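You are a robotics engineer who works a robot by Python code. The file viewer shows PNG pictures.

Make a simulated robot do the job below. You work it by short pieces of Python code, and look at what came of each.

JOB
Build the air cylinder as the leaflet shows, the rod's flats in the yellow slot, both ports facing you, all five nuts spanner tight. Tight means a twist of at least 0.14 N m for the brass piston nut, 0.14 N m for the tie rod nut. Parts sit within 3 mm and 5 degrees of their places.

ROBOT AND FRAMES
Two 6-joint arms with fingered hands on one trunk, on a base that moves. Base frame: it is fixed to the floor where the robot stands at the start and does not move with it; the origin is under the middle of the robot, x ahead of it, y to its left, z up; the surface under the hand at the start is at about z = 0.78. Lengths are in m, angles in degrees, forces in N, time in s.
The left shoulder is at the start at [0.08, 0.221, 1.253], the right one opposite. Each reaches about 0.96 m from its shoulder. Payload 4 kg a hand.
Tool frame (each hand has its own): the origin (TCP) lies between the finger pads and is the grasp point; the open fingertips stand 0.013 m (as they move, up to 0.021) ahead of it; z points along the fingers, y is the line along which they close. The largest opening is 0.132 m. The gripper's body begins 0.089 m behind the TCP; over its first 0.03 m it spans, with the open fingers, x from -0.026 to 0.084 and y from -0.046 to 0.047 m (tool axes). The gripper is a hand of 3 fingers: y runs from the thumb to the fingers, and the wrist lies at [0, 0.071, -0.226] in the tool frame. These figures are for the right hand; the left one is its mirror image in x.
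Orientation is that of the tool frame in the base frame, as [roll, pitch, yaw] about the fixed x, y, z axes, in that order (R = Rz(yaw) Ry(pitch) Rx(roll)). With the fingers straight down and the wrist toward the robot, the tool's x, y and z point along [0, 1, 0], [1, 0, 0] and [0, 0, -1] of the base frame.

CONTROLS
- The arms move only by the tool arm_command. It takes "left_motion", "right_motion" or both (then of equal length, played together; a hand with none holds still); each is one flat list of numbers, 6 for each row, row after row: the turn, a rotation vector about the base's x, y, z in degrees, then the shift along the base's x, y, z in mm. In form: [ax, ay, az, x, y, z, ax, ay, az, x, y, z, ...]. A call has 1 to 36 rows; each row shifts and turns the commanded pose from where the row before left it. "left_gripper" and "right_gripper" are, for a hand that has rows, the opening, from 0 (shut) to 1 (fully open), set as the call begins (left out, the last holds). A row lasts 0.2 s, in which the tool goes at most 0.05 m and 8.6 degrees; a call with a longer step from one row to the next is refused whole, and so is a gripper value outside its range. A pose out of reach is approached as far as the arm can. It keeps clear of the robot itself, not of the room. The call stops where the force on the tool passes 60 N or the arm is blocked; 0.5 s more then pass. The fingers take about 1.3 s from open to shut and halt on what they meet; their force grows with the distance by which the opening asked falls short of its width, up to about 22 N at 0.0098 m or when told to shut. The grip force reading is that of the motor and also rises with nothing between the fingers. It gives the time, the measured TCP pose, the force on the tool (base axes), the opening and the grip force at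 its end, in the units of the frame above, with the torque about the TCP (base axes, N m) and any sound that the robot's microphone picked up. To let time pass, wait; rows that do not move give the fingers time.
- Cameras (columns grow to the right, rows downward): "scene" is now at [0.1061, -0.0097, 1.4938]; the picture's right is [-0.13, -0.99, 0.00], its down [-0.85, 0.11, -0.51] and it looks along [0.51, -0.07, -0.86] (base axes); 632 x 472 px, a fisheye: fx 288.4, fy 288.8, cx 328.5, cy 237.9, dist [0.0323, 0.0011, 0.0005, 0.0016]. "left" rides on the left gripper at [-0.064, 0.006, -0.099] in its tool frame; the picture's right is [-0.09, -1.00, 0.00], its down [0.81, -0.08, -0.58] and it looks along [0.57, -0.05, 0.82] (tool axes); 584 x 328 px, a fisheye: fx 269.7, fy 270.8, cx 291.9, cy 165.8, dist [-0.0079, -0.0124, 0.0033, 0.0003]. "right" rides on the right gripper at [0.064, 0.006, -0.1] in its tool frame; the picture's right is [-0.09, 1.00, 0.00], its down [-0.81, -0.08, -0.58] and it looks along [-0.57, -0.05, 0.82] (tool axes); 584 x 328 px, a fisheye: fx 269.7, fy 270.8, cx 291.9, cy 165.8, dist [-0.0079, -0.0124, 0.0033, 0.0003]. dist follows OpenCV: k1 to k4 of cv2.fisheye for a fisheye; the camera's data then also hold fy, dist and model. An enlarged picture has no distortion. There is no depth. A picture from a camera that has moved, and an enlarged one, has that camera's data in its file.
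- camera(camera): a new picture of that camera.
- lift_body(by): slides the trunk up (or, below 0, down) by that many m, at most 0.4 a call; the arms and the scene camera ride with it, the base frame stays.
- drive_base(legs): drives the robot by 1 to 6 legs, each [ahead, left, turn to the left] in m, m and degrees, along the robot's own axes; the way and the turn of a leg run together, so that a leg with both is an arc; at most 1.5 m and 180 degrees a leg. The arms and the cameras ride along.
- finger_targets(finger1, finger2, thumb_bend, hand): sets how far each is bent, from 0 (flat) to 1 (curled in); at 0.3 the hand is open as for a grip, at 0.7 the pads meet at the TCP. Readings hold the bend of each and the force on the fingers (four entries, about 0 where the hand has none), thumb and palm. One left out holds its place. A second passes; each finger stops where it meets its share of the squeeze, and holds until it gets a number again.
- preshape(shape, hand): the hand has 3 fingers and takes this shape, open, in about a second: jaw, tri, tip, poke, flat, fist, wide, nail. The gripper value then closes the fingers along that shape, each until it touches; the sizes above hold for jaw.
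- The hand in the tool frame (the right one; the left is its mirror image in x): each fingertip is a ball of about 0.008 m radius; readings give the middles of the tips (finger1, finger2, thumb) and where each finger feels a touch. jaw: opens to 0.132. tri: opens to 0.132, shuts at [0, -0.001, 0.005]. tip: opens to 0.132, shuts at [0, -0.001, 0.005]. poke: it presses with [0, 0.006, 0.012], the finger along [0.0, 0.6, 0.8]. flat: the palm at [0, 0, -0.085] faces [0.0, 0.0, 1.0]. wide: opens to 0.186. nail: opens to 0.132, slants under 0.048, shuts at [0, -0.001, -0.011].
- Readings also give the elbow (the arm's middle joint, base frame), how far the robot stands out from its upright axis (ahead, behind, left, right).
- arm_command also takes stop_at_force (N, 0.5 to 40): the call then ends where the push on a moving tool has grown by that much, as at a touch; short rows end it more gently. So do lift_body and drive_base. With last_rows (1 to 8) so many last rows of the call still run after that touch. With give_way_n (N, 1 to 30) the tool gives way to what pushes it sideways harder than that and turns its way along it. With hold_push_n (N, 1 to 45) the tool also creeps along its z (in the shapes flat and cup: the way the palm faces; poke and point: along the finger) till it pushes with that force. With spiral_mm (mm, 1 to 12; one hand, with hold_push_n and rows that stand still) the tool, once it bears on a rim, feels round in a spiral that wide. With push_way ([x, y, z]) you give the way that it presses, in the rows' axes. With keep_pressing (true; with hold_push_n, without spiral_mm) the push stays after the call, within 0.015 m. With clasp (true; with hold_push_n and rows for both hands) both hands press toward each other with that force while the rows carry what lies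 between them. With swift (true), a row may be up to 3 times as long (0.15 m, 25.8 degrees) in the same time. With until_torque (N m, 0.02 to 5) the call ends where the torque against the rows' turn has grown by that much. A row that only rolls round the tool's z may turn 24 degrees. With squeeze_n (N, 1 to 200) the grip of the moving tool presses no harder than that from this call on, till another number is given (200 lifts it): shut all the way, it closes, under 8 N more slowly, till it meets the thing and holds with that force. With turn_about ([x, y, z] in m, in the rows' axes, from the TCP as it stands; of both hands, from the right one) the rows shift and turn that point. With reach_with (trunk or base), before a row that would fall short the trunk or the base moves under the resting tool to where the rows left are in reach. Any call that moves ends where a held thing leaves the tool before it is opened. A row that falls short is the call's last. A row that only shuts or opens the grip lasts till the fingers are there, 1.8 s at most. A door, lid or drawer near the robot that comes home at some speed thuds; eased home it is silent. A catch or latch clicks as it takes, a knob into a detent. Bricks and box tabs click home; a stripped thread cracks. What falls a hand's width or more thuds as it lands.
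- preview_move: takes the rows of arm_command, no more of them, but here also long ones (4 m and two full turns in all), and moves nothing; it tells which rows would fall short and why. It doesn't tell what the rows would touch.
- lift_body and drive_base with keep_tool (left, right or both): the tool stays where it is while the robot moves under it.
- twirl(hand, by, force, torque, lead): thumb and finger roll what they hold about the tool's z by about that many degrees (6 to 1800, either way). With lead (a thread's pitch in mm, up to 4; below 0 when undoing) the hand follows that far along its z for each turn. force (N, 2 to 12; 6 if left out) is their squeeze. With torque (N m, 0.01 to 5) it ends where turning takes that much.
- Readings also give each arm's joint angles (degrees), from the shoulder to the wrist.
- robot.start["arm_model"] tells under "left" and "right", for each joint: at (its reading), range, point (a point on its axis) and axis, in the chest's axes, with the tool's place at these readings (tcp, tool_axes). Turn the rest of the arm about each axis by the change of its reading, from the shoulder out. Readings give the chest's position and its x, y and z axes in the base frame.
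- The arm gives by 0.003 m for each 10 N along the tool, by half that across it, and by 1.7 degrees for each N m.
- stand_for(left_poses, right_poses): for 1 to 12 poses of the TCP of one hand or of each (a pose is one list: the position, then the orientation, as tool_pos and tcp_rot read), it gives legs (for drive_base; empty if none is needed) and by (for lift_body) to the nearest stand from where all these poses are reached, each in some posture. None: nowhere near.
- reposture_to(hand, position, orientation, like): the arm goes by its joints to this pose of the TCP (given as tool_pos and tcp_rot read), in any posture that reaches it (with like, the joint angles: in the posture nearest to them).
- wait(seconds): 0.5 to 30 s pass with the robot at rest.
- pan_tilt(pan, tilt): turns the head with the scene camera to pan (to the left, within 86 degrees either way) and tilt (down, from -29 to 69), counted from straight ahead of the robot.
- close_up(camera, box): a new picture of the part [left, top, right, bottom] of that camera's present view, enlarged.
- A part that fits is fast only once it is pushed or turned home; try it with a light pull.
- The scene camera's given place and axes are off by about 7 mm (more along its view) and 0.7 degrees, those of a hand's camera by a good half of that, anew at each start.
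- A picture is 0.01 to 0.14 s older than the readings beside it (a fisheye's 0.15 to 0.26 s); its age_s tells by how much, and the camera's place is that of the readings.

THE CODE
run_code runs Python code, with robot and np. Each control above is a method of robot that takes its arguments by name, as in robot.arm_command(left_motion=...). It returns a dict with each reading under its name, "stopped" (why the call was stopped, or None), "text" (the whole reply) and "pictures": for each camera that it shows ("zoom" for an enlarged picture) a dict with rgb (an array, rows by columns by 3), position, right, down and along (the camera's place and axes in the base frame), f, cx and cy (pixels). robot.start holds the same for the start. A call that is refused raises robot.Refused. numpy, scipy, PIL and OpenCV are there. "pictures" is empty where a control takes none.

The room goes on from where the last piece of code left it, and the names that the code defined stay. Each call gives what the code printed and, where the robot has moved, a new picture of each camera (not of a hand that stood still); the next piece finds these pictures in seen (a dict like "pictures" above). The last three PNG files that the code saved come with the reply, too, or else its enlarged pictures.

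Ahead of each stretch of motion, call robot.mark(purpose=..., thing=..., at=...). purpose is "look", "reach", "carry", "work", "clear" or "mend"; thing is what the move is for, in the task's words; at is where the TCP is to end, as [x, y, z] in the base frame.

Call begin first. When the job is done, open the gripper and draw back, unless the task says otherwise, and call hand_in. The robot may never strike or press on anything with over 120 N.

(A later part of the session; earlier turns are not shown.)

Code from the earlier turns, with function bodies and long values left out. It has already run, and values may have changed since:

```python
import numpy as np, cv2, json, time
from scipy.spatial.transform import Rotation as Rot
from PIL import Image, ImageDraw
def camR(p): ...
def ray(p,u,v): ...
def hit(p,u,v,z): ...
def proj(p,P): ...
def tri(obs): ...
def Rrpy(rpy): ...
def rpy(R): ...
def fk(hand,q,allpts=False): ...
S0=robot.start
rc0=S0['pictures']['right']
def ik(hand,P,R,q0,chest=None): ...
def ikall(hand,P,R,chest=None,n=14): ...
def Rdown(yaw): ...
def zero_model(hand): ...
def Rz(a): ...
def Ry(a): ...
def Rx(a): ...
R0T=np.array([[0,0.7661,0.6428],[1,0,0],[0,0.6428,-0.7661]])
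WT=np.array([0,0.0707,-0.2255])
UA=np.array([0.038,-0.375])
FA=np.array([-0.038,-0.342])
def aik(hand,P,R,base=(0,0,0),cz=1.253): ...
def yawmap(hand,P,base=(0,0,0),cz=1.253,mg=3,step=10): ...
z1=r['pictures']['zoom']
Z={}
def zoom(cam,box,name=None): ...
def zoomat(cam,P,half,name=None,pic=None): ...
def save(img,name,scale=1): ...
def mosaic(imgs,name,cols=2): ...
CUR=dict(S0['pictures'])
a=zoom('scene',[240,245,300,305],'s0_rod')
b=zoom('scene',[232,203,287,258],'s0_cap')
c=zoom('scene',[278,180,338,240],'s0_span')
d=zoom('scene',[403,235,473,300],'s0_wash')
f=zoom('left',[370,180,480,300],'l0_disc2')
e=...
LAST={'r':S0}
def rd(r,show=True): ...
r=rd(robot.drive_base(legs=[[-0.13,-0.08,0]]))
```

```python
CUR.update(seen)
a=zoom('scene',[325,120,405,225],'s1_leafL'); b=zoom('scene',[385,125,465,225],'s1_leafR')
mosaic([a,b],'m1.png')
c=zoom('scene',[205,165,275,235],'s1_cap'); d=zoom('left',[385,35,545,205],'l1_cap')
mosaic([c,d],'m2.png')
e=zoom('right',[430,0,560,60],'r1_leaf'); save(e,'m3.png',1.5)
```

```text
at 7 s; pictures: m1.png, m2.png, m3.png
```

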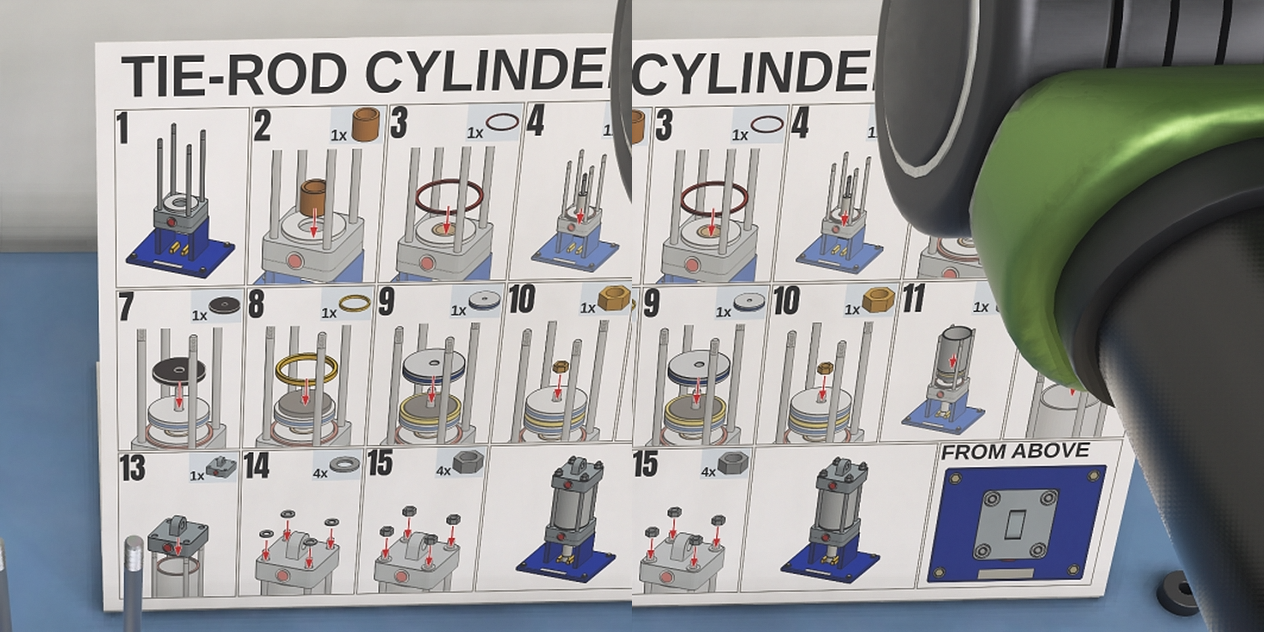

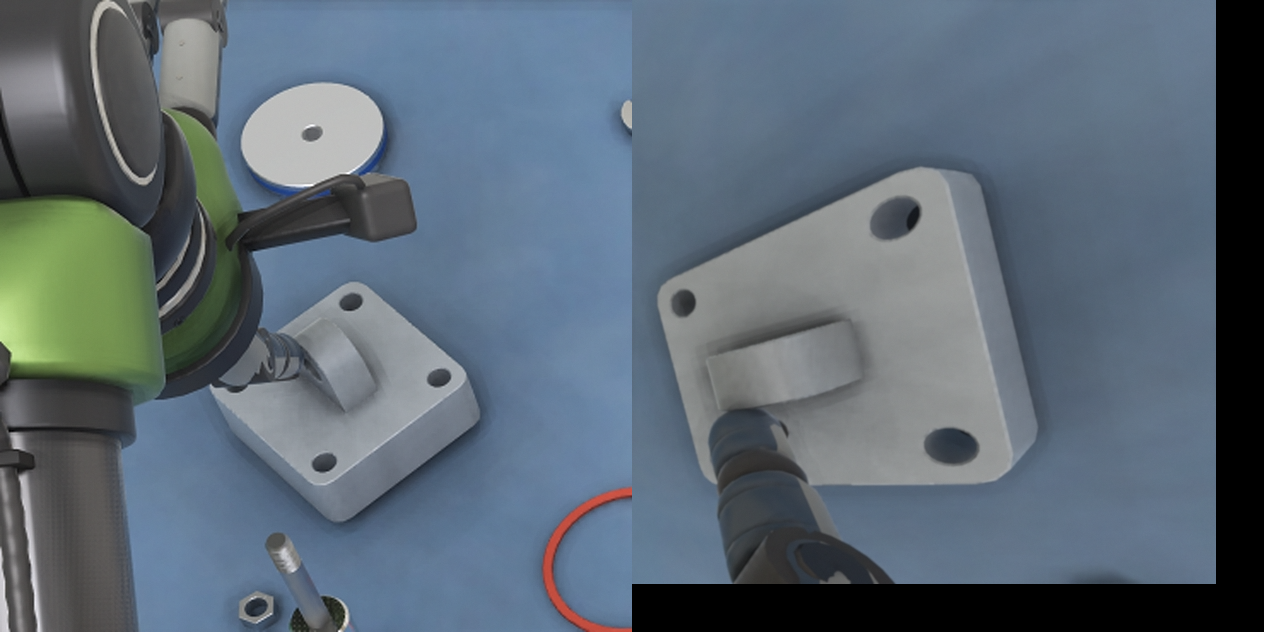

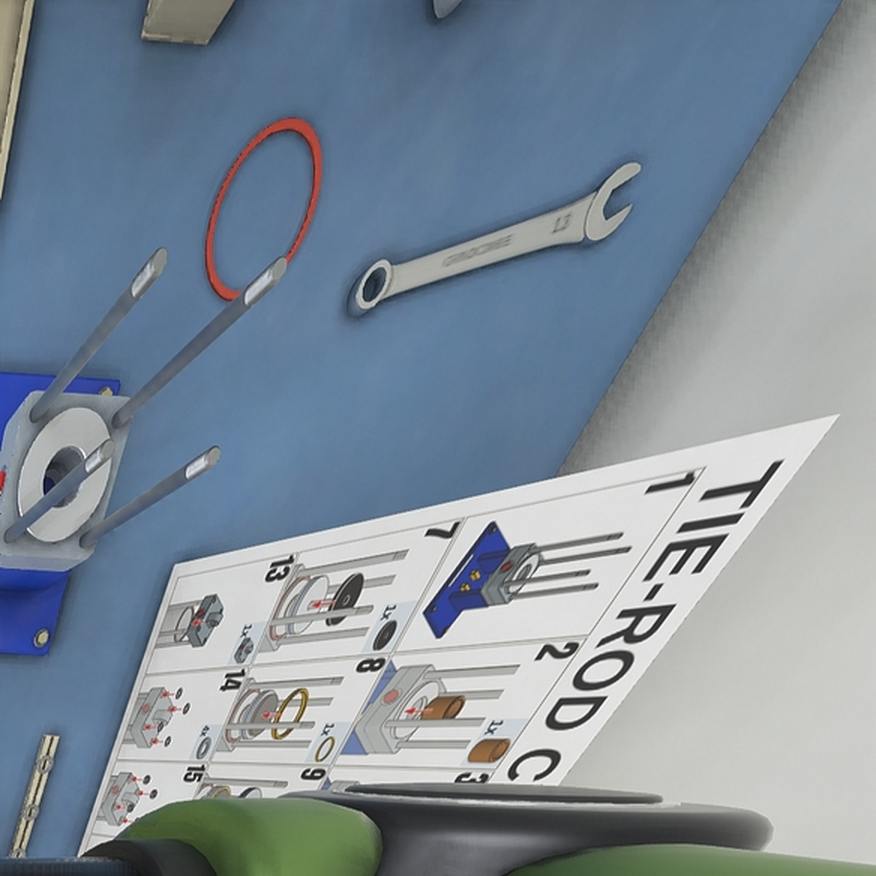

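```python
for (u0,v0),(u1,v1) in zip([(339,209),(436,305),(304,402)],[(351,302),(439,378),(324,463)]):
    print(hit(Z['s0_cap'],u0,v0,0.808),hit(Z['s1_cap'],u1,v1,0.808))
robot.mark(purpose='mend',thing='lift the left thumb off the rear cap, trunk to working height',at=[0.60,0.14,1.065])
r=rd(robot.lift_body(by=0.16))
print(r['text'])
```

```text
[0.6096 0.1229 0.808 ] [0.6027 0.1168 0.808 ]
[0.5644 0.0901 0.808 ] [0.5594 0.0814 0.808 ]
[0.5312 0.1354 0.808 ] [0.5238 0.125  0.808 ]
t 9.3 stopped: None
clock: 9.3
left_tool_pos: [0.6046, 0.1431, 1.0638]
left_tcp_rot: [122.9, 0.0, 89.9]
left_force: [-0.5, -0.5, 0.5]
left_moment: [0.0, 0.03, 0.0]
left_opening: 0.1318
left_finger_force: 0.0
left_shape: jaw
left_bend: [0.3, 0.3, 0.3]
left_finger forces: [0.1, 0.0, 0.1, 0.0, 0.1, 0.0]
left_fingertips: [[-0.0117, 0.0738, 0.0051], [0.0119, 0.074, 0.0047], [-0.0001, -0.0755, 0.0029]]
left_joint angles: [0.0, 22.6, 0.0, 95.9, 0.0, -101.3, 0.0]
left_elbow: [0.1307, 0.1444, 1.1191]
right_tool_pos: [0.1122, -0.3204, 1.5009]
right_tcp_rot: [-179.9, 0.0, 90.0]
right_force: [-0.2, 1.2, -0.5]
right_moment: [-0.04, -0.03, -0.01]
right_opening: 0.1319
right_finger_force: 0.0
right_shape: jaw
right_bend: [0.3, 0.3, 0.3]
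right_finger forces: [0.0, 0.0, 0.0, 0.1, 0.2, 0.1]
right_fingertips: [[0.0119, 0.0739, 0.0047], [-0.012, 0.0745, 0.0042], [-0.0003, -0.0752, 0.0032]]
right_joint angles: [5.3, 79.4, 0.0, 132.6, 3.5, 108.1, -2.9]
right_elbow: [0.3261, -0.3346, 1.4167]
trunk travel left (down, up): [-0.702, 0.138]
robot x, y, heading: [-0.1255, -0.0809, -0.1]
stands out: [0.788, 0.29, 0.292, 0.309]
chest position: [-0.1233, -0.079, 1.4503]
chest axes: [[1.0, 0.0, -0.0032], [0.0, 1.0, 0.0001], [0.0032, -0.0001, 1.0]]
head pan, tilt: [-7.5, 58.9]
at 9 s; pictures: scene, right, left
```

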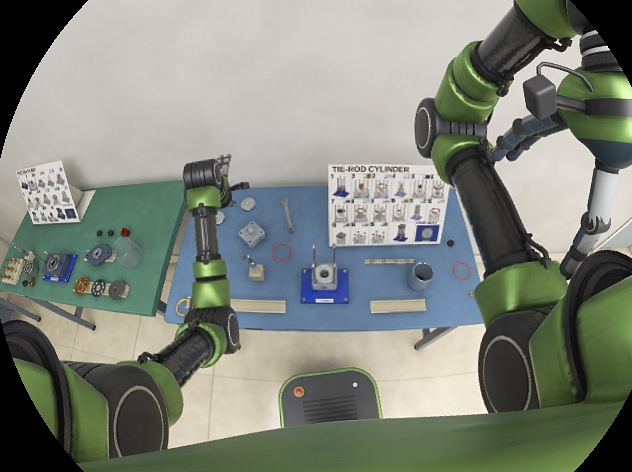

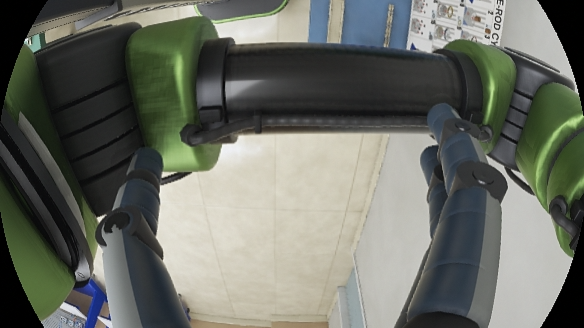

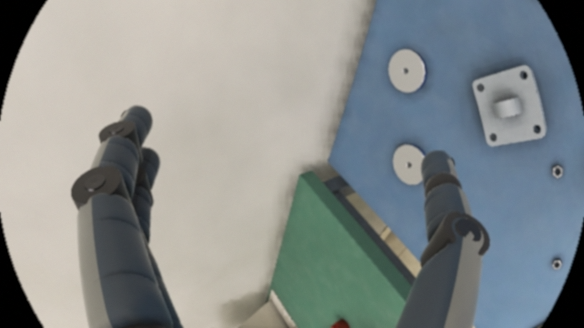

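```python
CUR.update(seen)
a=zoom('scene',[328,165,392,229],'s2_leafL'); b=zoom('scene',[388,165,452,229],'s2_leafR')
c=zoom('scene',[328,195,392,255]); d=zoom('scene',[388,195,452,255])
mosaic([a,b,c,d],'m1.png')
c=zoom('scene',[160,180,300,320],'s2_L'); d=zoom('scene',[360,205,500,335],'s2_R')
mosaic([c,d],'m2.png')
e=zoom('left',[380,100,580,328],'l2'); save(e,'m3.png',1.5)
```

```text
at 9 s; pictures: m1.png, m2.png, m3.png
```

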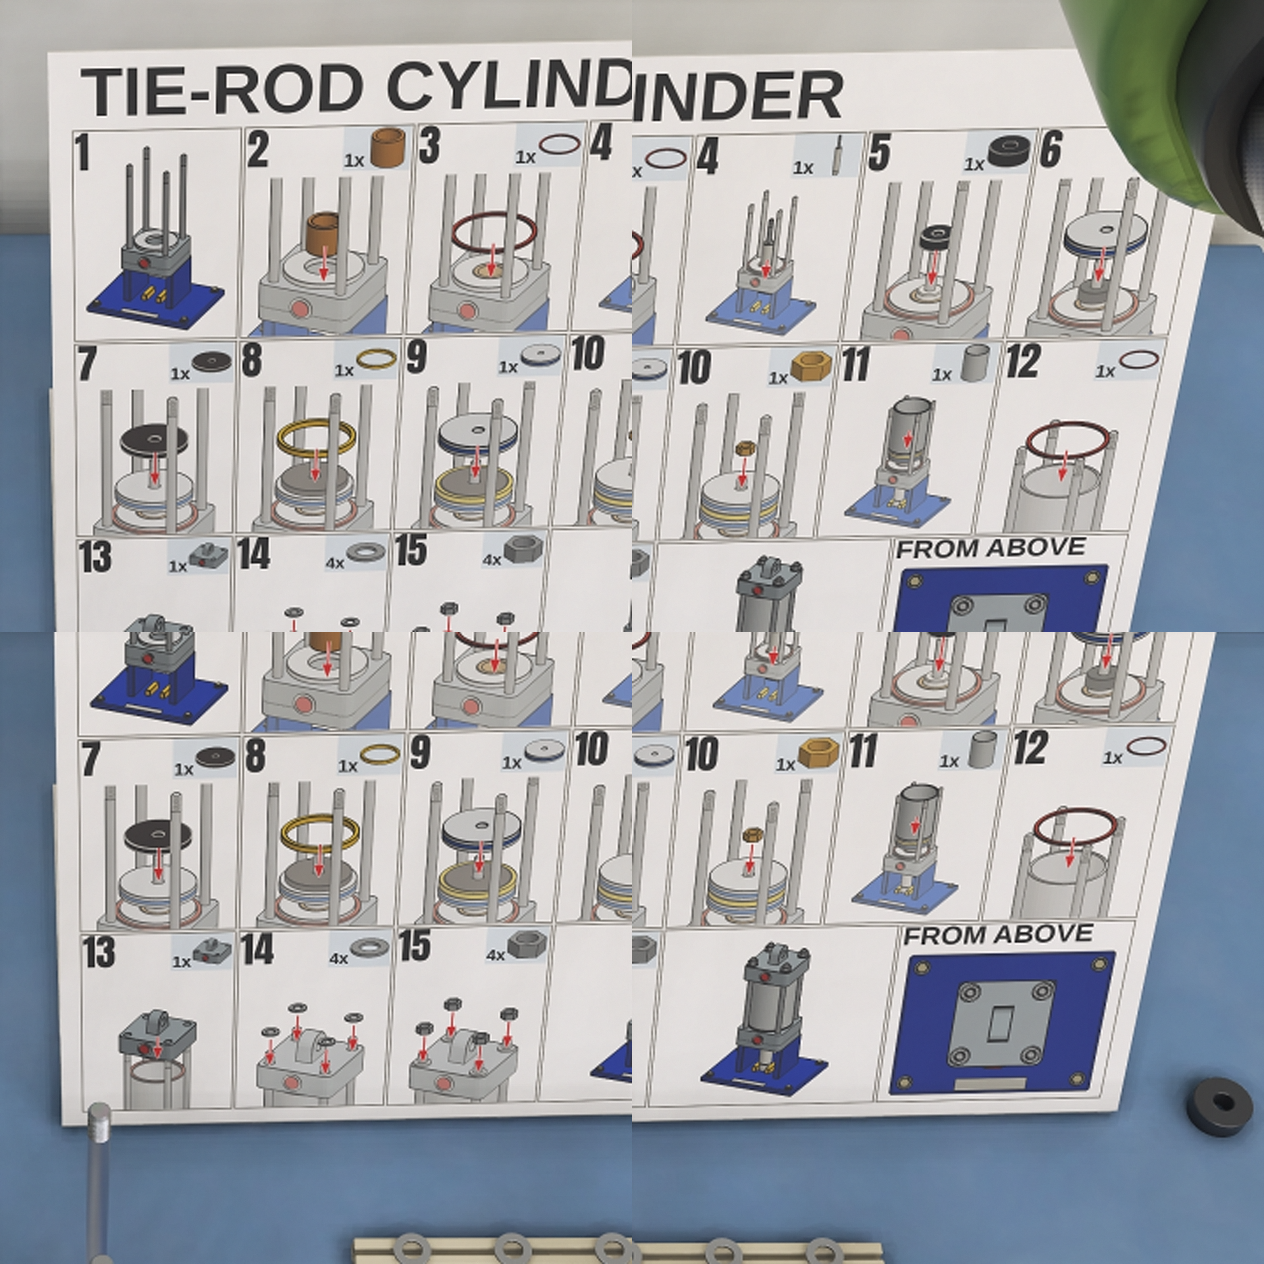

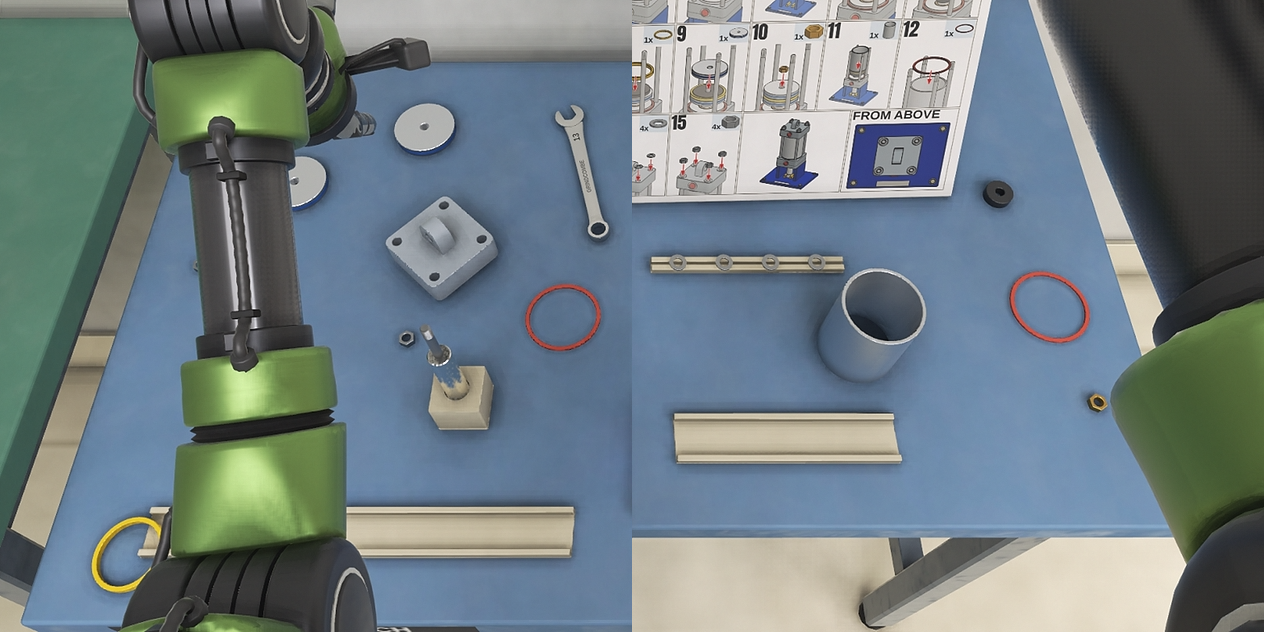

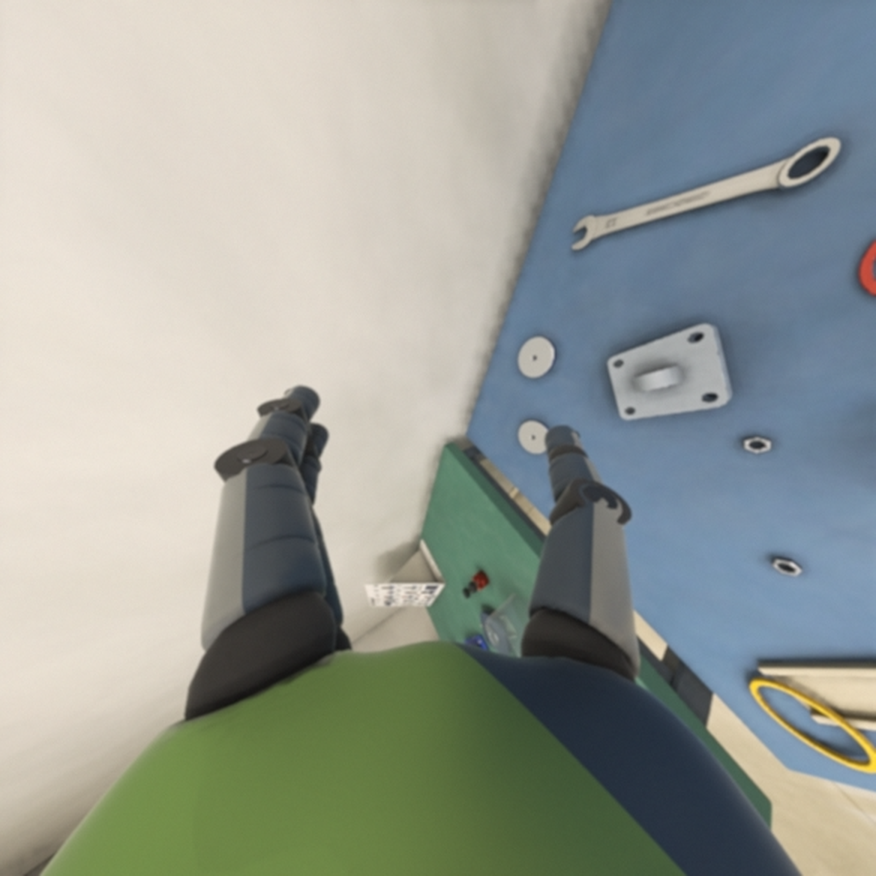

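```python
ims=[]
for bx in [[540,230,584,290],[520,250,584,328],[560,150,584,328]]:
    try:
        e=zoom('left',bx); ims.append(e); print(e['f'],e['cx'],e['cy'])
    except Exception as ex: print(ex)
ims.append(zoom('scene',[395,250,445,300],'s2_tube'))
mosaic(ims,'m1.png')
ims=[zoom('scene',[160,285,215,335],'s2_yel'),zoom('scene',[300,240,355,310],'s2_fix'),zoom('right',[330,0,500,60]),zoom('scene',[230,245,280,295],'s2_rod')]
mosaic(ims,'m2.png')
```

```text
327.3 -118.0 -118.0
344.0 -153.8 -153.8
259.3 27.9 27.9
at 9 s; pictures: m1.png, m2.png
```

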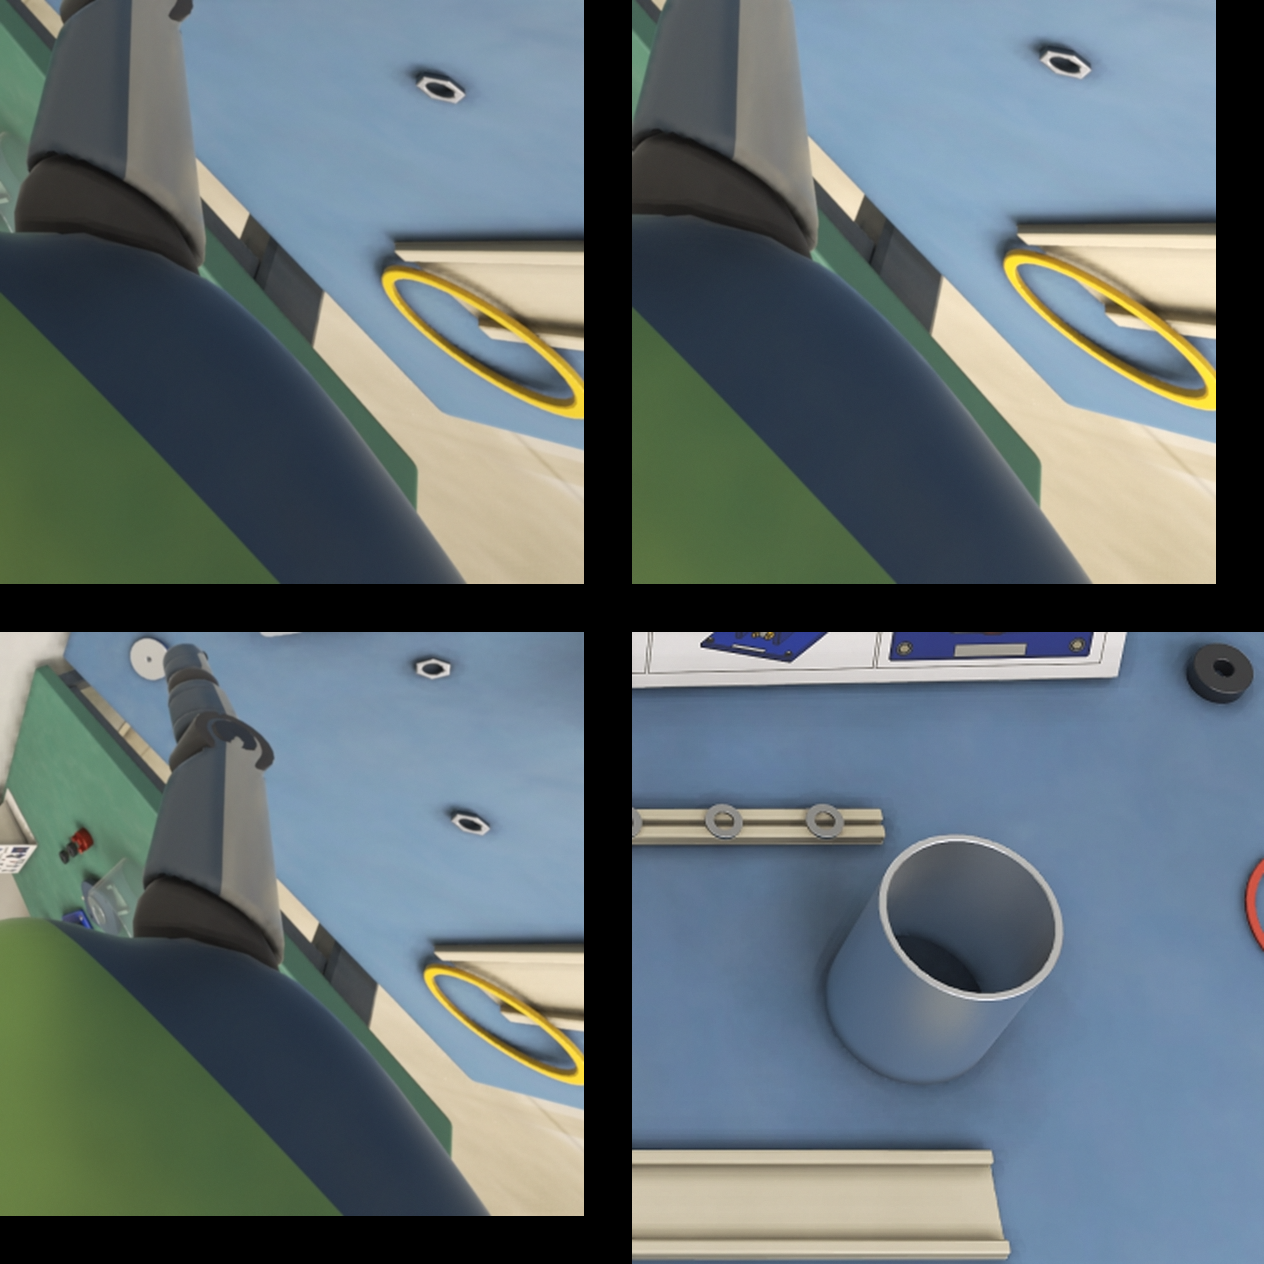

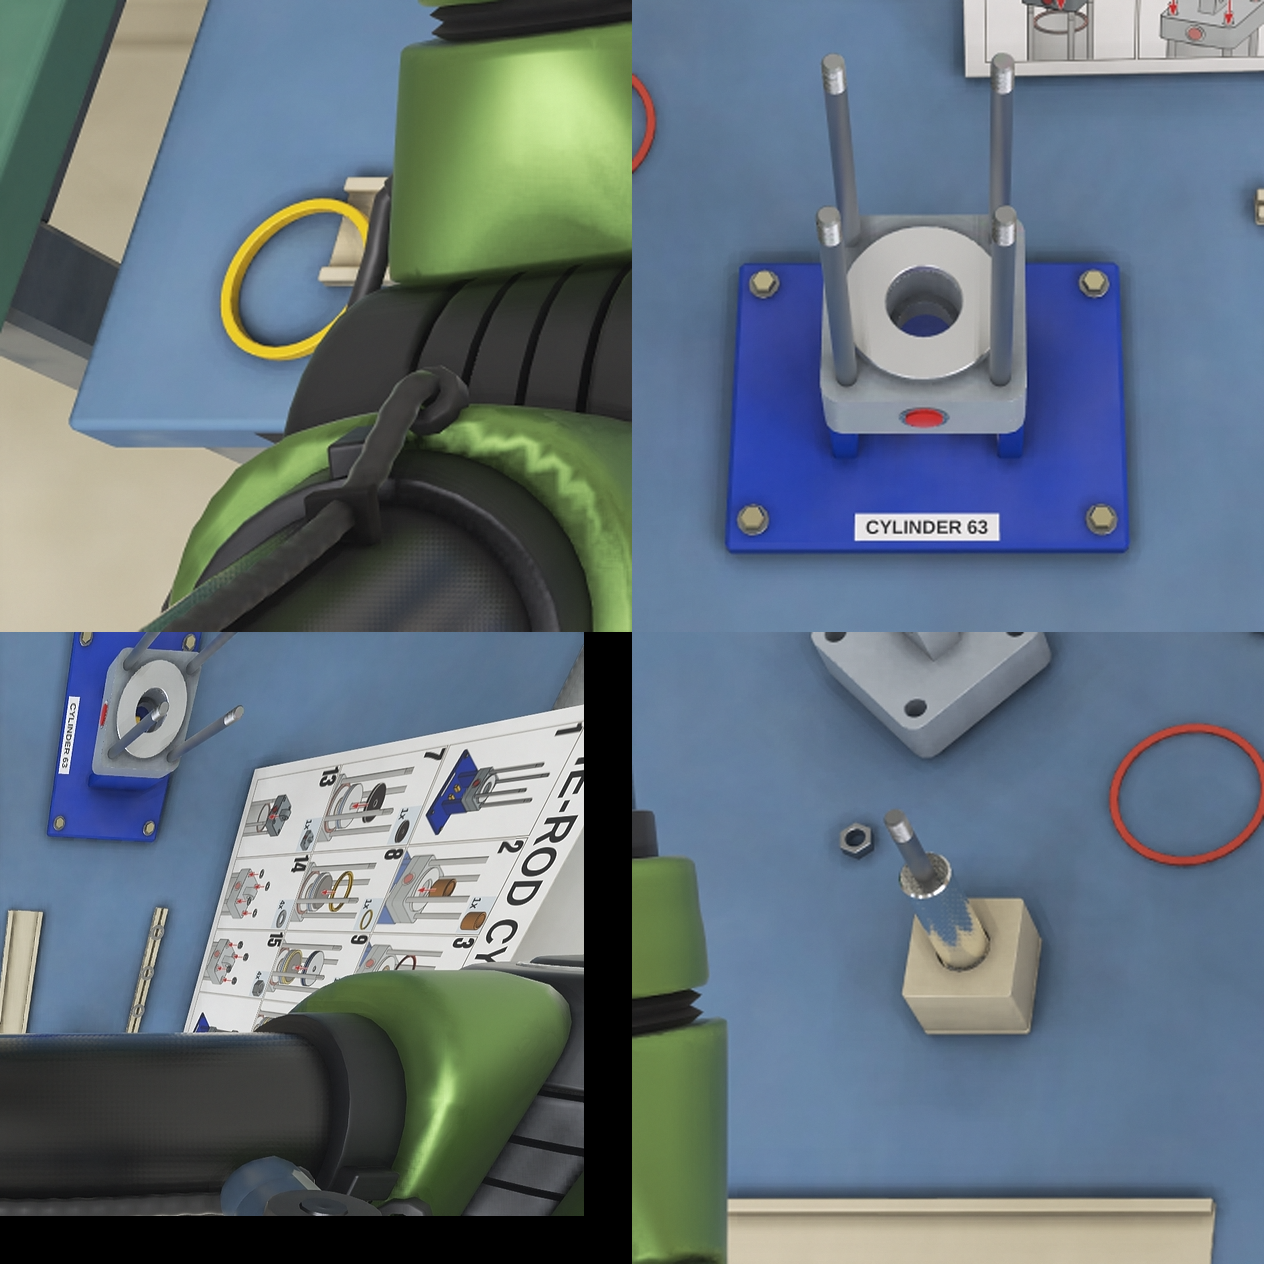

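```python
from scipy.spatial.transform import Slerp
def state(hand):
    r=LAST['r']; return np.array(r[hand+'_tool_pos'],float),Rrpy(r[hand+'_tcp_rot'])
def basepose():
    r=LAST['r']; c=r['chest position']; ax=r['chest axes'][0]
    hd=np.degrees(np.arctan2(ax[1],ax[0]))
    return (c[0]-0.0036*np.cos(np.radians(hd)),c[1],hd),c[2]
def plan(hand,wps,vmax=0.04,wmax=7.5,rnd=0.04,P0=None,R0=None,n=None,ease=True):
    """wps: list of (P,R or None); corners rounded; returns list of poses"""
    p0,r0=state(hand)
    if P0 is not None: p0=np.array(P0,float)
    if R0 is not None: r0=R0
    Ps=[p0];Rs=[r0]
    for P,R in wps: Ps.append(np.array(P,float)); Rs.append(Rs[-1] if R is None else R)
    # dense polyline in 'row cost' parameter
    dP=[];dQ=[]
    for i in range(len(Ps)-1):
        rv=Rot.from_matrix(Rs[i+1]@Rs[i].T).as_rotvec()
        c=max(np.linalg.norm(Ps[i+1]-Ps[i])/vmax,np.degrees(np.linalg.norm(rv))/wmax,1e-3)
        m=max(int(np.ceil(c*20)),2)
        for k in range(m):
            s=k/m; dP.append(Ps[i]+s*(Ps[i+1]-Ps[i])); dQ.append((Rot.from_rotvec(rv*s)*Rot.from_matrix(Rs[i])).as_quat())
    dP.append(Ps[-1]); dQ.append(Rot.from_matrix(Rs[-1]).as_quat())
    dP=np.array(dP); dQ=np.array(dQ)
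    for i in range(1,len(dQ)):
        if dQ[i]@dQ[i-1]<0: dQ[i]*=-1
    N=len(dP); w=int(rnd/vmax*20)
    if len(Ps)>2 and w>0:
        sP=dP.copy(); sQ=dQ.copy()
        for i in range(N):
            k=min(w,i,N-1-i); sP[i]=dP[i-k:i+k+1].mean(0); sQ[i]=dQ[i-k:i+k+1].mean(0)
        dP=sP; dQ=sQ/np.linalg.norm(sQ,axis=1)[:,None]
    RR=Rot.from_quat(dQ)
    c=np.maximum(np.linalg.norm(np.diff(dP,axis=0),axis=1)/vmax,np.degrees((RR[1:]*RR[:-1].inv()).magnitude())/wmax)+1e-9
    s=np.r_[0,np.cumsum(c)]; L=s[-1]
    if n is None: n=int(np.ceil(L+(1.0 if ease and L>2 else 0)))
    n=max(n,1)
    wt=np.ones(n)
    if ease and n>=4: wt[0]=wt[-1]=0.5
    ss=np.cumsum(wt)/wt.sum()*L
    sl=Slerp(s,RR)
    out=[(p0,r0)]
    for x in ss:
        x=min(x,L); out.append((np.array([np.interp(x,s,dP[:,j]) for j in range(3)]),sl(x).as_matrix()))
    return out
def torows(poses):
    rows=[]
    for (p,r),(p2,r2) in zip(poses[:-1],poses[1:]):
        rows+=list(Rot.from_matrix(r2@r.T).as_rotvec(degrees=True))+list((p2-p)*1000)
    return [float(round(x,4)) for x in rows]
def check(hand,poses,q=None,base=None,cz=None,verbose=False):
    b,z=basepose(); base=base or b; cz=cz or z
    q=np.array(LAST['r'][hand+'_joint angles'] if q is None else q,float); worst=99; jump=0
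    for p,r in poses:
        o=aik(hand,p,r,base,cz)
        if not o: return -99,None,None
        qq,m=min(o,key=lambda t:np.abs(t[0]-q).max())
        jump=max(jump,np.abs(qq-q).max()); q=qq; worst=min(worst,m)
        if verbose: print(np.round(p,3),np.round(q),round(m))
    return round(worst,1),round(jump,1),np.round(q)
def brief(r,hand):
    print('t',r['clock'],'stopped:',r['stopped'],'|',hand,'pos',r[hand+'_tool_pos'],'rot',r[hand+'_tcp_rot'],'F',r[hand+'_force'],'M',r[hand+'_moment'],'open',r[hand+'_opening'],'grip',r[hand+'_finger_force'],'ff',r[hand+'_finger forces'],'q',r[hand+'_joint angles'])
    known=('clock','left_','right_','trunk travel','robot x','stands out','chest ','head pan')
    for l in r['text'].split('\n'):
        if not l.startswith(known) or 'touch' in l or 'mean' in l: print('   >',l)
def cmd(hand,rows,grip=None,quiet=False,**kw):
    a={hand+'_motion':rows}
    if grip is not None: a[hand+'_gripper']=float(grip)
    r=rd(robot.arm_command(**a,**kw),False)
    if not quiet: brief(r,hand)
    return r
def go(hand,wps,grip=None,vmax=0.04,wmax=7.5,rnd=0.04,n=None,still=0,minmargin=1.0,**kw):
    poses=plan(hand,wps,vmax,wmax,rnd,n=n)
    m,j,q=check(hand,poses)
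    if m<minmargin or j>40: raise RuntimeError('path check %s %s %s'%(m,j,q))
    rows=torows(poses)+[0.0]*6*still
    while len(rows)>36*6:
        r=cmd(hand,rows[:30*6],grip,**kw); rows=rows[30*6:]
        if r['stopped']: return r
    return cmd(hand,rows,grip,**kw)
ps=plan('left',[([0.34,0.27,1.02],Rdown(185))])
print(len(ps),check('left',ps,verbose=True))
print(robot.preview_move(left_motion=torows(ps))['text'])
```

```text
[0.605 0.143 1.064] [   0.   23.    0.   95.    0. -101.   -0.] 14
[0.596 0.147 1.062] [   0.   22.    0.   96.    1. -103.    3.] 12
[0.578 0.156 1.059] [   1.   22.    0.   98.    3. -107.    9.] 8
[0.561 0.164 1.057] [   2.   21.    0.  100.    5. -110.   16.] 5
[0.543 0.173 1.054] [   3.   20.    0.  102.    7. -114.   22.] 1
[0.525 0.181 1.051] [   4.   20.    0.  103.   10. -117.   29.] -2
[0.508 0.19  1.048] [   5.   19.    0.  104.   13. -120.   36.] -5
[0.49  0.198 1.045] [   7.   19.    0.  106.   17. -122.   43.] -7
[0.472 0.207 1.042] [   8.   18.    0.  107.   21. -124.   50.] -9
[0.455 0.215 1.039] [  10.   17.    0.  107.   25. -125.   56.] -10
[0.437 0.223 1.036] [  12.   17.    0.  108.   29. -127.   63.] -12
[0.419 0.232 1.033] [  15.   16.    0.  109.   33. -127.   70.] -12
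[0.402 0.24  1.03 ] [  17.   16.    0.  109.   37. -128.   76.] -13
[0.384 0.249 1.027] [  20.   15.    0.  109.   40. -128.   83.] -13
[0.366 0.257 1.024] [  23.   14.    0.  110.   44. -128.   89.] -13
[0.349 0.266 1.021] [  26.   13.    0.  110.   48. -128.   95.] -13
[0.34 0.27 1.02] [  28.   13.    0.  110.   49. -128.   97.] -13
17 (np.float64(-13.5), np.float64(6.9), array([  28.,   13.,    0.,  110.,   49., -128.,   97.]))
left hand would fall short: row 5, 6, 7, 8, 9, 10, 11, 12, 13, 14, 15, 16 (row 5: joint 5 at its end (1 is at the shoulder); short by 0.011 m and 4.0 degrees; no clear posture reaches the last pose from here; it does with the base 0.0 m ahead and 0.2 to the left; it does with the tool turned by [23.0, -19.0, 0.0] degrees about the base axes; with reach_with the robot looks for a place from which the rows are in reach)
left fingertips at the last pose, as now bent (base frame): [[0.345, 0.344, 1.018], [0.321, 0.342, 1.018], [0.346, 0.194, 1.019]]
at 9 s; pictures: scene
```

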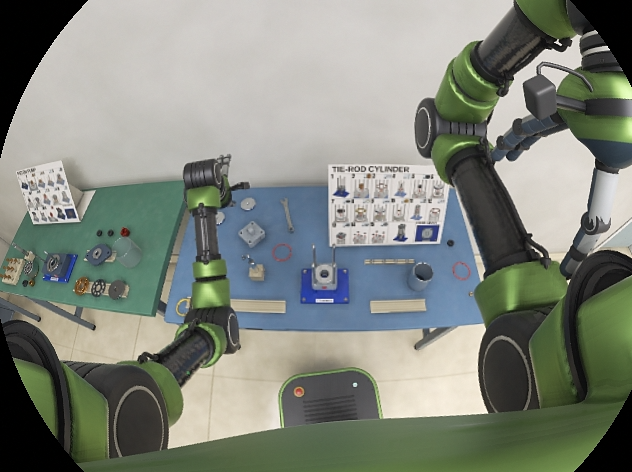

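```python
def afk(hand,q,base=None,cz=None):
    b,z=basepose(); base=base or b; cz=cz or z
    sg=1 if hand=='left' else -1
    A=Rz(sg*q[0]); U=A@Ry(-q[1]); F=A@Ry(-(q[1]+q[3]))
    E=np.array([0.0798,sg*0.221,cz])+U@np.array([UA[0],0,UA[1]])
    W=E+F@np.array([FA[0],0,FA[1]])
    R=F@Rz(sg*q[4])@Ry(-q[5])@Rz(sg*q[6])@R0T
    B=Rz(base[2]); o=np.array([base[0],base[1],0])
    return B@(W-R@WT)+o,B@R,B@E+o,B@W+o
def qfor(hand,P,R,branch=0):
    b,z=basepose(); o=aik(hand,P,R,b,z); o=[x for x in o if (x[0][5]<0)==(branch==0)]
    return o[0]
def jwps(hand,P,R,k=8,q0=None,branch=0):
    b,z=basepose()
    if q0 is None:
        p0,r0=state(hand); qm=np.array(LAST['r'][hand+'_joint angles'])
        q0=min(aik(hand,p0,r0,b,z),key=lambda t:np.abs(t[0]-qm).max())[0]
    q1,m=qfor(hand,P,R,branch)
    return [afk(hand,q0+(q1-q0)*s)[:2] for s in np.linspace(0,1,k+1)[1:-1]]+[(np.array(P,float),R)]
print(qfor('left',[0.36,0.32,0.98],Rdown(225)))
w=jwps('left',[0.36,0.32,0.98],Rdown(225))
ps=plan('left',w,wmax=8.2)
print(len(ps),check('left',ps,verbose=True))
print([np.round((p+r@np.array([0,-0.075,0.012]))[2],3) for p,r in ps])
print(robot.preview_move(left_motion=torows(ps))['text'])
```

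```text
(array([  32.5559,    9.6945,    0.    ,  106.7796,   40.0207, -102.5641,  116.422 ]), np.float64(12.435905026399666))
[0.605 0.143 1.064] [   0.   23.    0.   95.    0. -101.   -0.] 14
[0.601 0.154 1.062] [   1.   22.    0.   95.    1. -101.    3.] 14
[0.595 0.175 1.058] [   3.   22.    0.   96.    3. -101.    9.] 14
[0.587 0.195 1.054] [   5.   21.    0.   97.    6. -101.   16.] 14
[0.578 0.214 1.049] [   6.   20.    0.   97.    8. -101.   22.] 14
[0.568 0.233 1.043] [   8.   20.    0.   98.   10. -101.   29.] 14
[0.556 0.25  1.037] [  10.   19.    0.   99.   12. -101.   35.] 14
[0.542 0.265 1.031] [  12.   18.    0.   99.   14. -101.   42.] 14
[0.528 0.28  1.025] [  13.   17.    0.  100.   17. -102.   48.] 13
[0.513 0.292 1.018] [  15.   17.    0.  101.   19. -102.   54.] 13
[0.498 0.303 1.012] [  17.   16.    0.  101.   21. -102.   61.] 13
[0.481 0.311 1.006] [  19.   15.    0.  102.   23. -102.   67.] 13
[0.465 0.318 1.   ] [  21.   15.    0.  103.   25. -102.   74.] 13
[0.448 0.323 0.995] [  22.   14.    0.  103.   28. -102.   80.] 13
[0.431 0.326 0.99 ] [  24.   13.    0.  104.   30. -102.   87.] 13
[0.415 0.327 0.986] [  26.   12.    0.  104.   32. -102.   93.] 13
[0.398 0.327 0.983] [  28.   12.    0.  105.   34. -102.  100.] 13
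[0.383 0.325 0.981] [  30.   11.    0.  106.   37. -103.  107.] 12
[0.368 0.322 0.98 ] [  32.   10.    0.  106.   39. -103.  113.] 12
[0.36 0.32 0.98] [  33.   10.    0.  107.   40. -103.  116.] 12
20 (np.float64(12.4), np.float64(6.6), array([  33.,   10.,    0.,  107.,   40., -103.,  116.]))
[np.float64(0.994), np.float64(0.993), np.float64(0.989), np.float64(0.986), np.float64(0.983), np.float64(0.98), np.float64(0.977), np.float64(0.974), np.float64(0.972), np.float64(0.969), np.float64(0.967), np.float64(0.965), np.float64(0.964), np.float64(0.963), np.float64(0.962), np.float64(0.963), np.float64(0.963), np.float64(0.965), np.float64(0.967), np.float64(0.968)]
every row is in reach
left fingertips at the last pose, as now bent (base frame): [[0.315, 0.379, 0.977], [0.298, 0.362, 0.978], [0.412, 0.265, 0.978]]
at 9 s; pictures: scene
```

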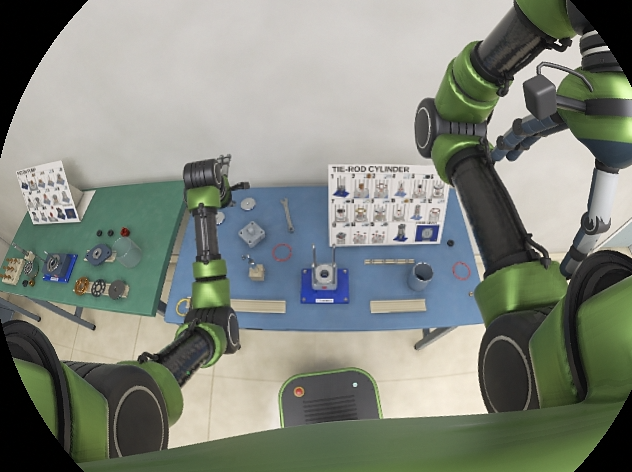

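```python
robot.mark(purpose='reach',thing='bush (expected at the front left of the bench)',at=[0.36,0.32,0.98])
r=go('left',w,wmax=8.2,grip=0.6)
```

```text
t 14.3 stopped: None | left pos [0.3591, 0.3194, 0.9827] rot [179.8, -0.2, -135.3] F [-0.3, -0.2, 0.2] M [0.0, 0.0, -0.01] open 0.0793 grip 0.1 ff [0.0, 0.0, 0.0, 0.0, 0.1, 0.0] q [32.6, 9.6, 0.0, 107.8, 40.2, -103.5, 116.8]
   > left joints allow a turn about the tool's z of: [20.0, -60.0]
at 14 s; pictures: scene, left
```

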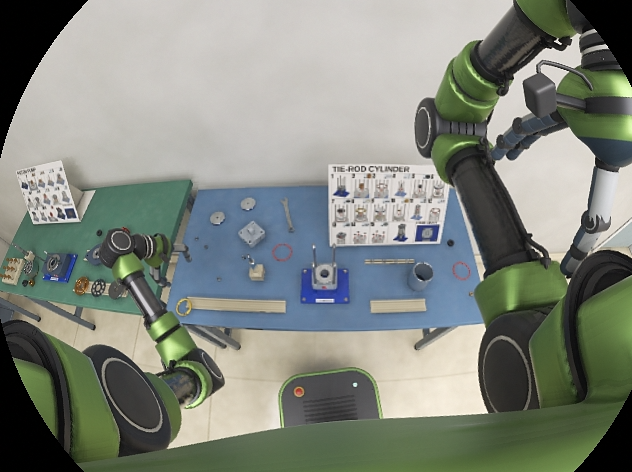

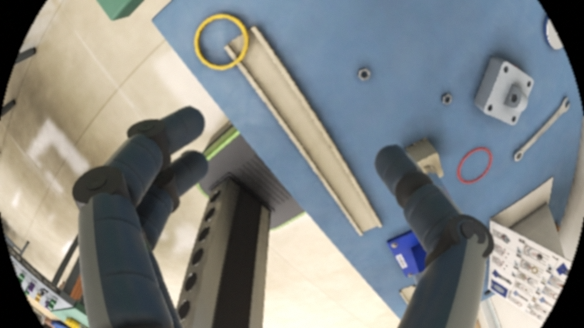

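```python
CUR.update(seen)
ims=[zoom('left',[470,150,584,264]),zoom('scene',[170,190,300,320],'s3_L'),zoom('scene',[0,210,150,320]),zoom('scene',[425,180,500,310],'s3_R')]
mosaic(ims,'m1.png')
```

```text
at 14 s; pictures: m1.png
```

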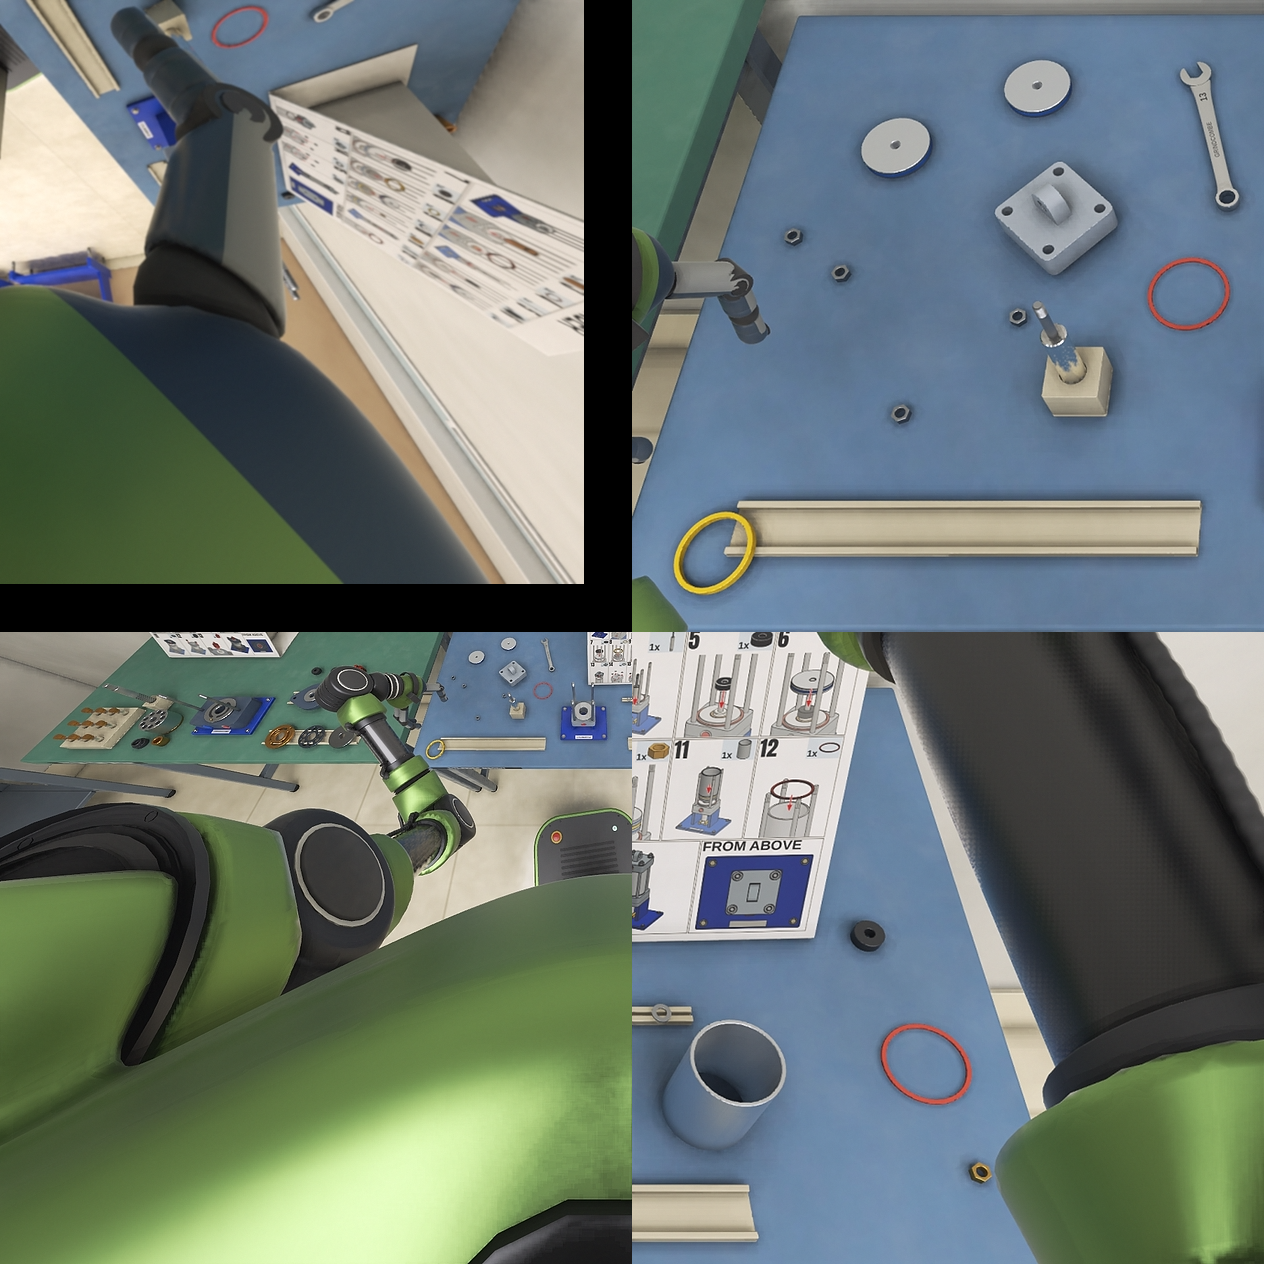

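```python
print(proj(CUR['left'],[[0.7,-0.3,0.78],[0.7,-0.5,0.78],[0.76,-0.65,0.78]]))
ims=[zoom('left',[540,170,584,230]),zoom('left',[550,190,584,215])]
ims.append(zoom('scene',[400,255,440,295]))
ims.append(zoom('right',[380,0,520,60]))
mosaic(ims,'m1.png')
for n,(u,v) in dict(leafBL=(330,246),leafBR=(439,244),tabBR=(456,187),tabFR=(486,323),tabFL=(165,322),tabBL=(198,189)).items(): print(n,hit(CUR['scene'],u,v,0.78))
```

```text
[[554.1379 201.0457]
 [549.2431 235.9316]
 [557.327  245.053 ]]
leafBL [ 0.4848 -0.1615  0.78  ]
leafBR [ 0.4376 -0.5738  0.78  ]
tabBR [ 0.7073 -0.7595  0.78  ]
tabFR [ 0.1061 -0.6583  0.78  ]
tabFL [0.2541 0.4521 0.78  ]
tabBL [0.8465 0.3816 0.78  ]
at 14 s; pictures: m1.png
```

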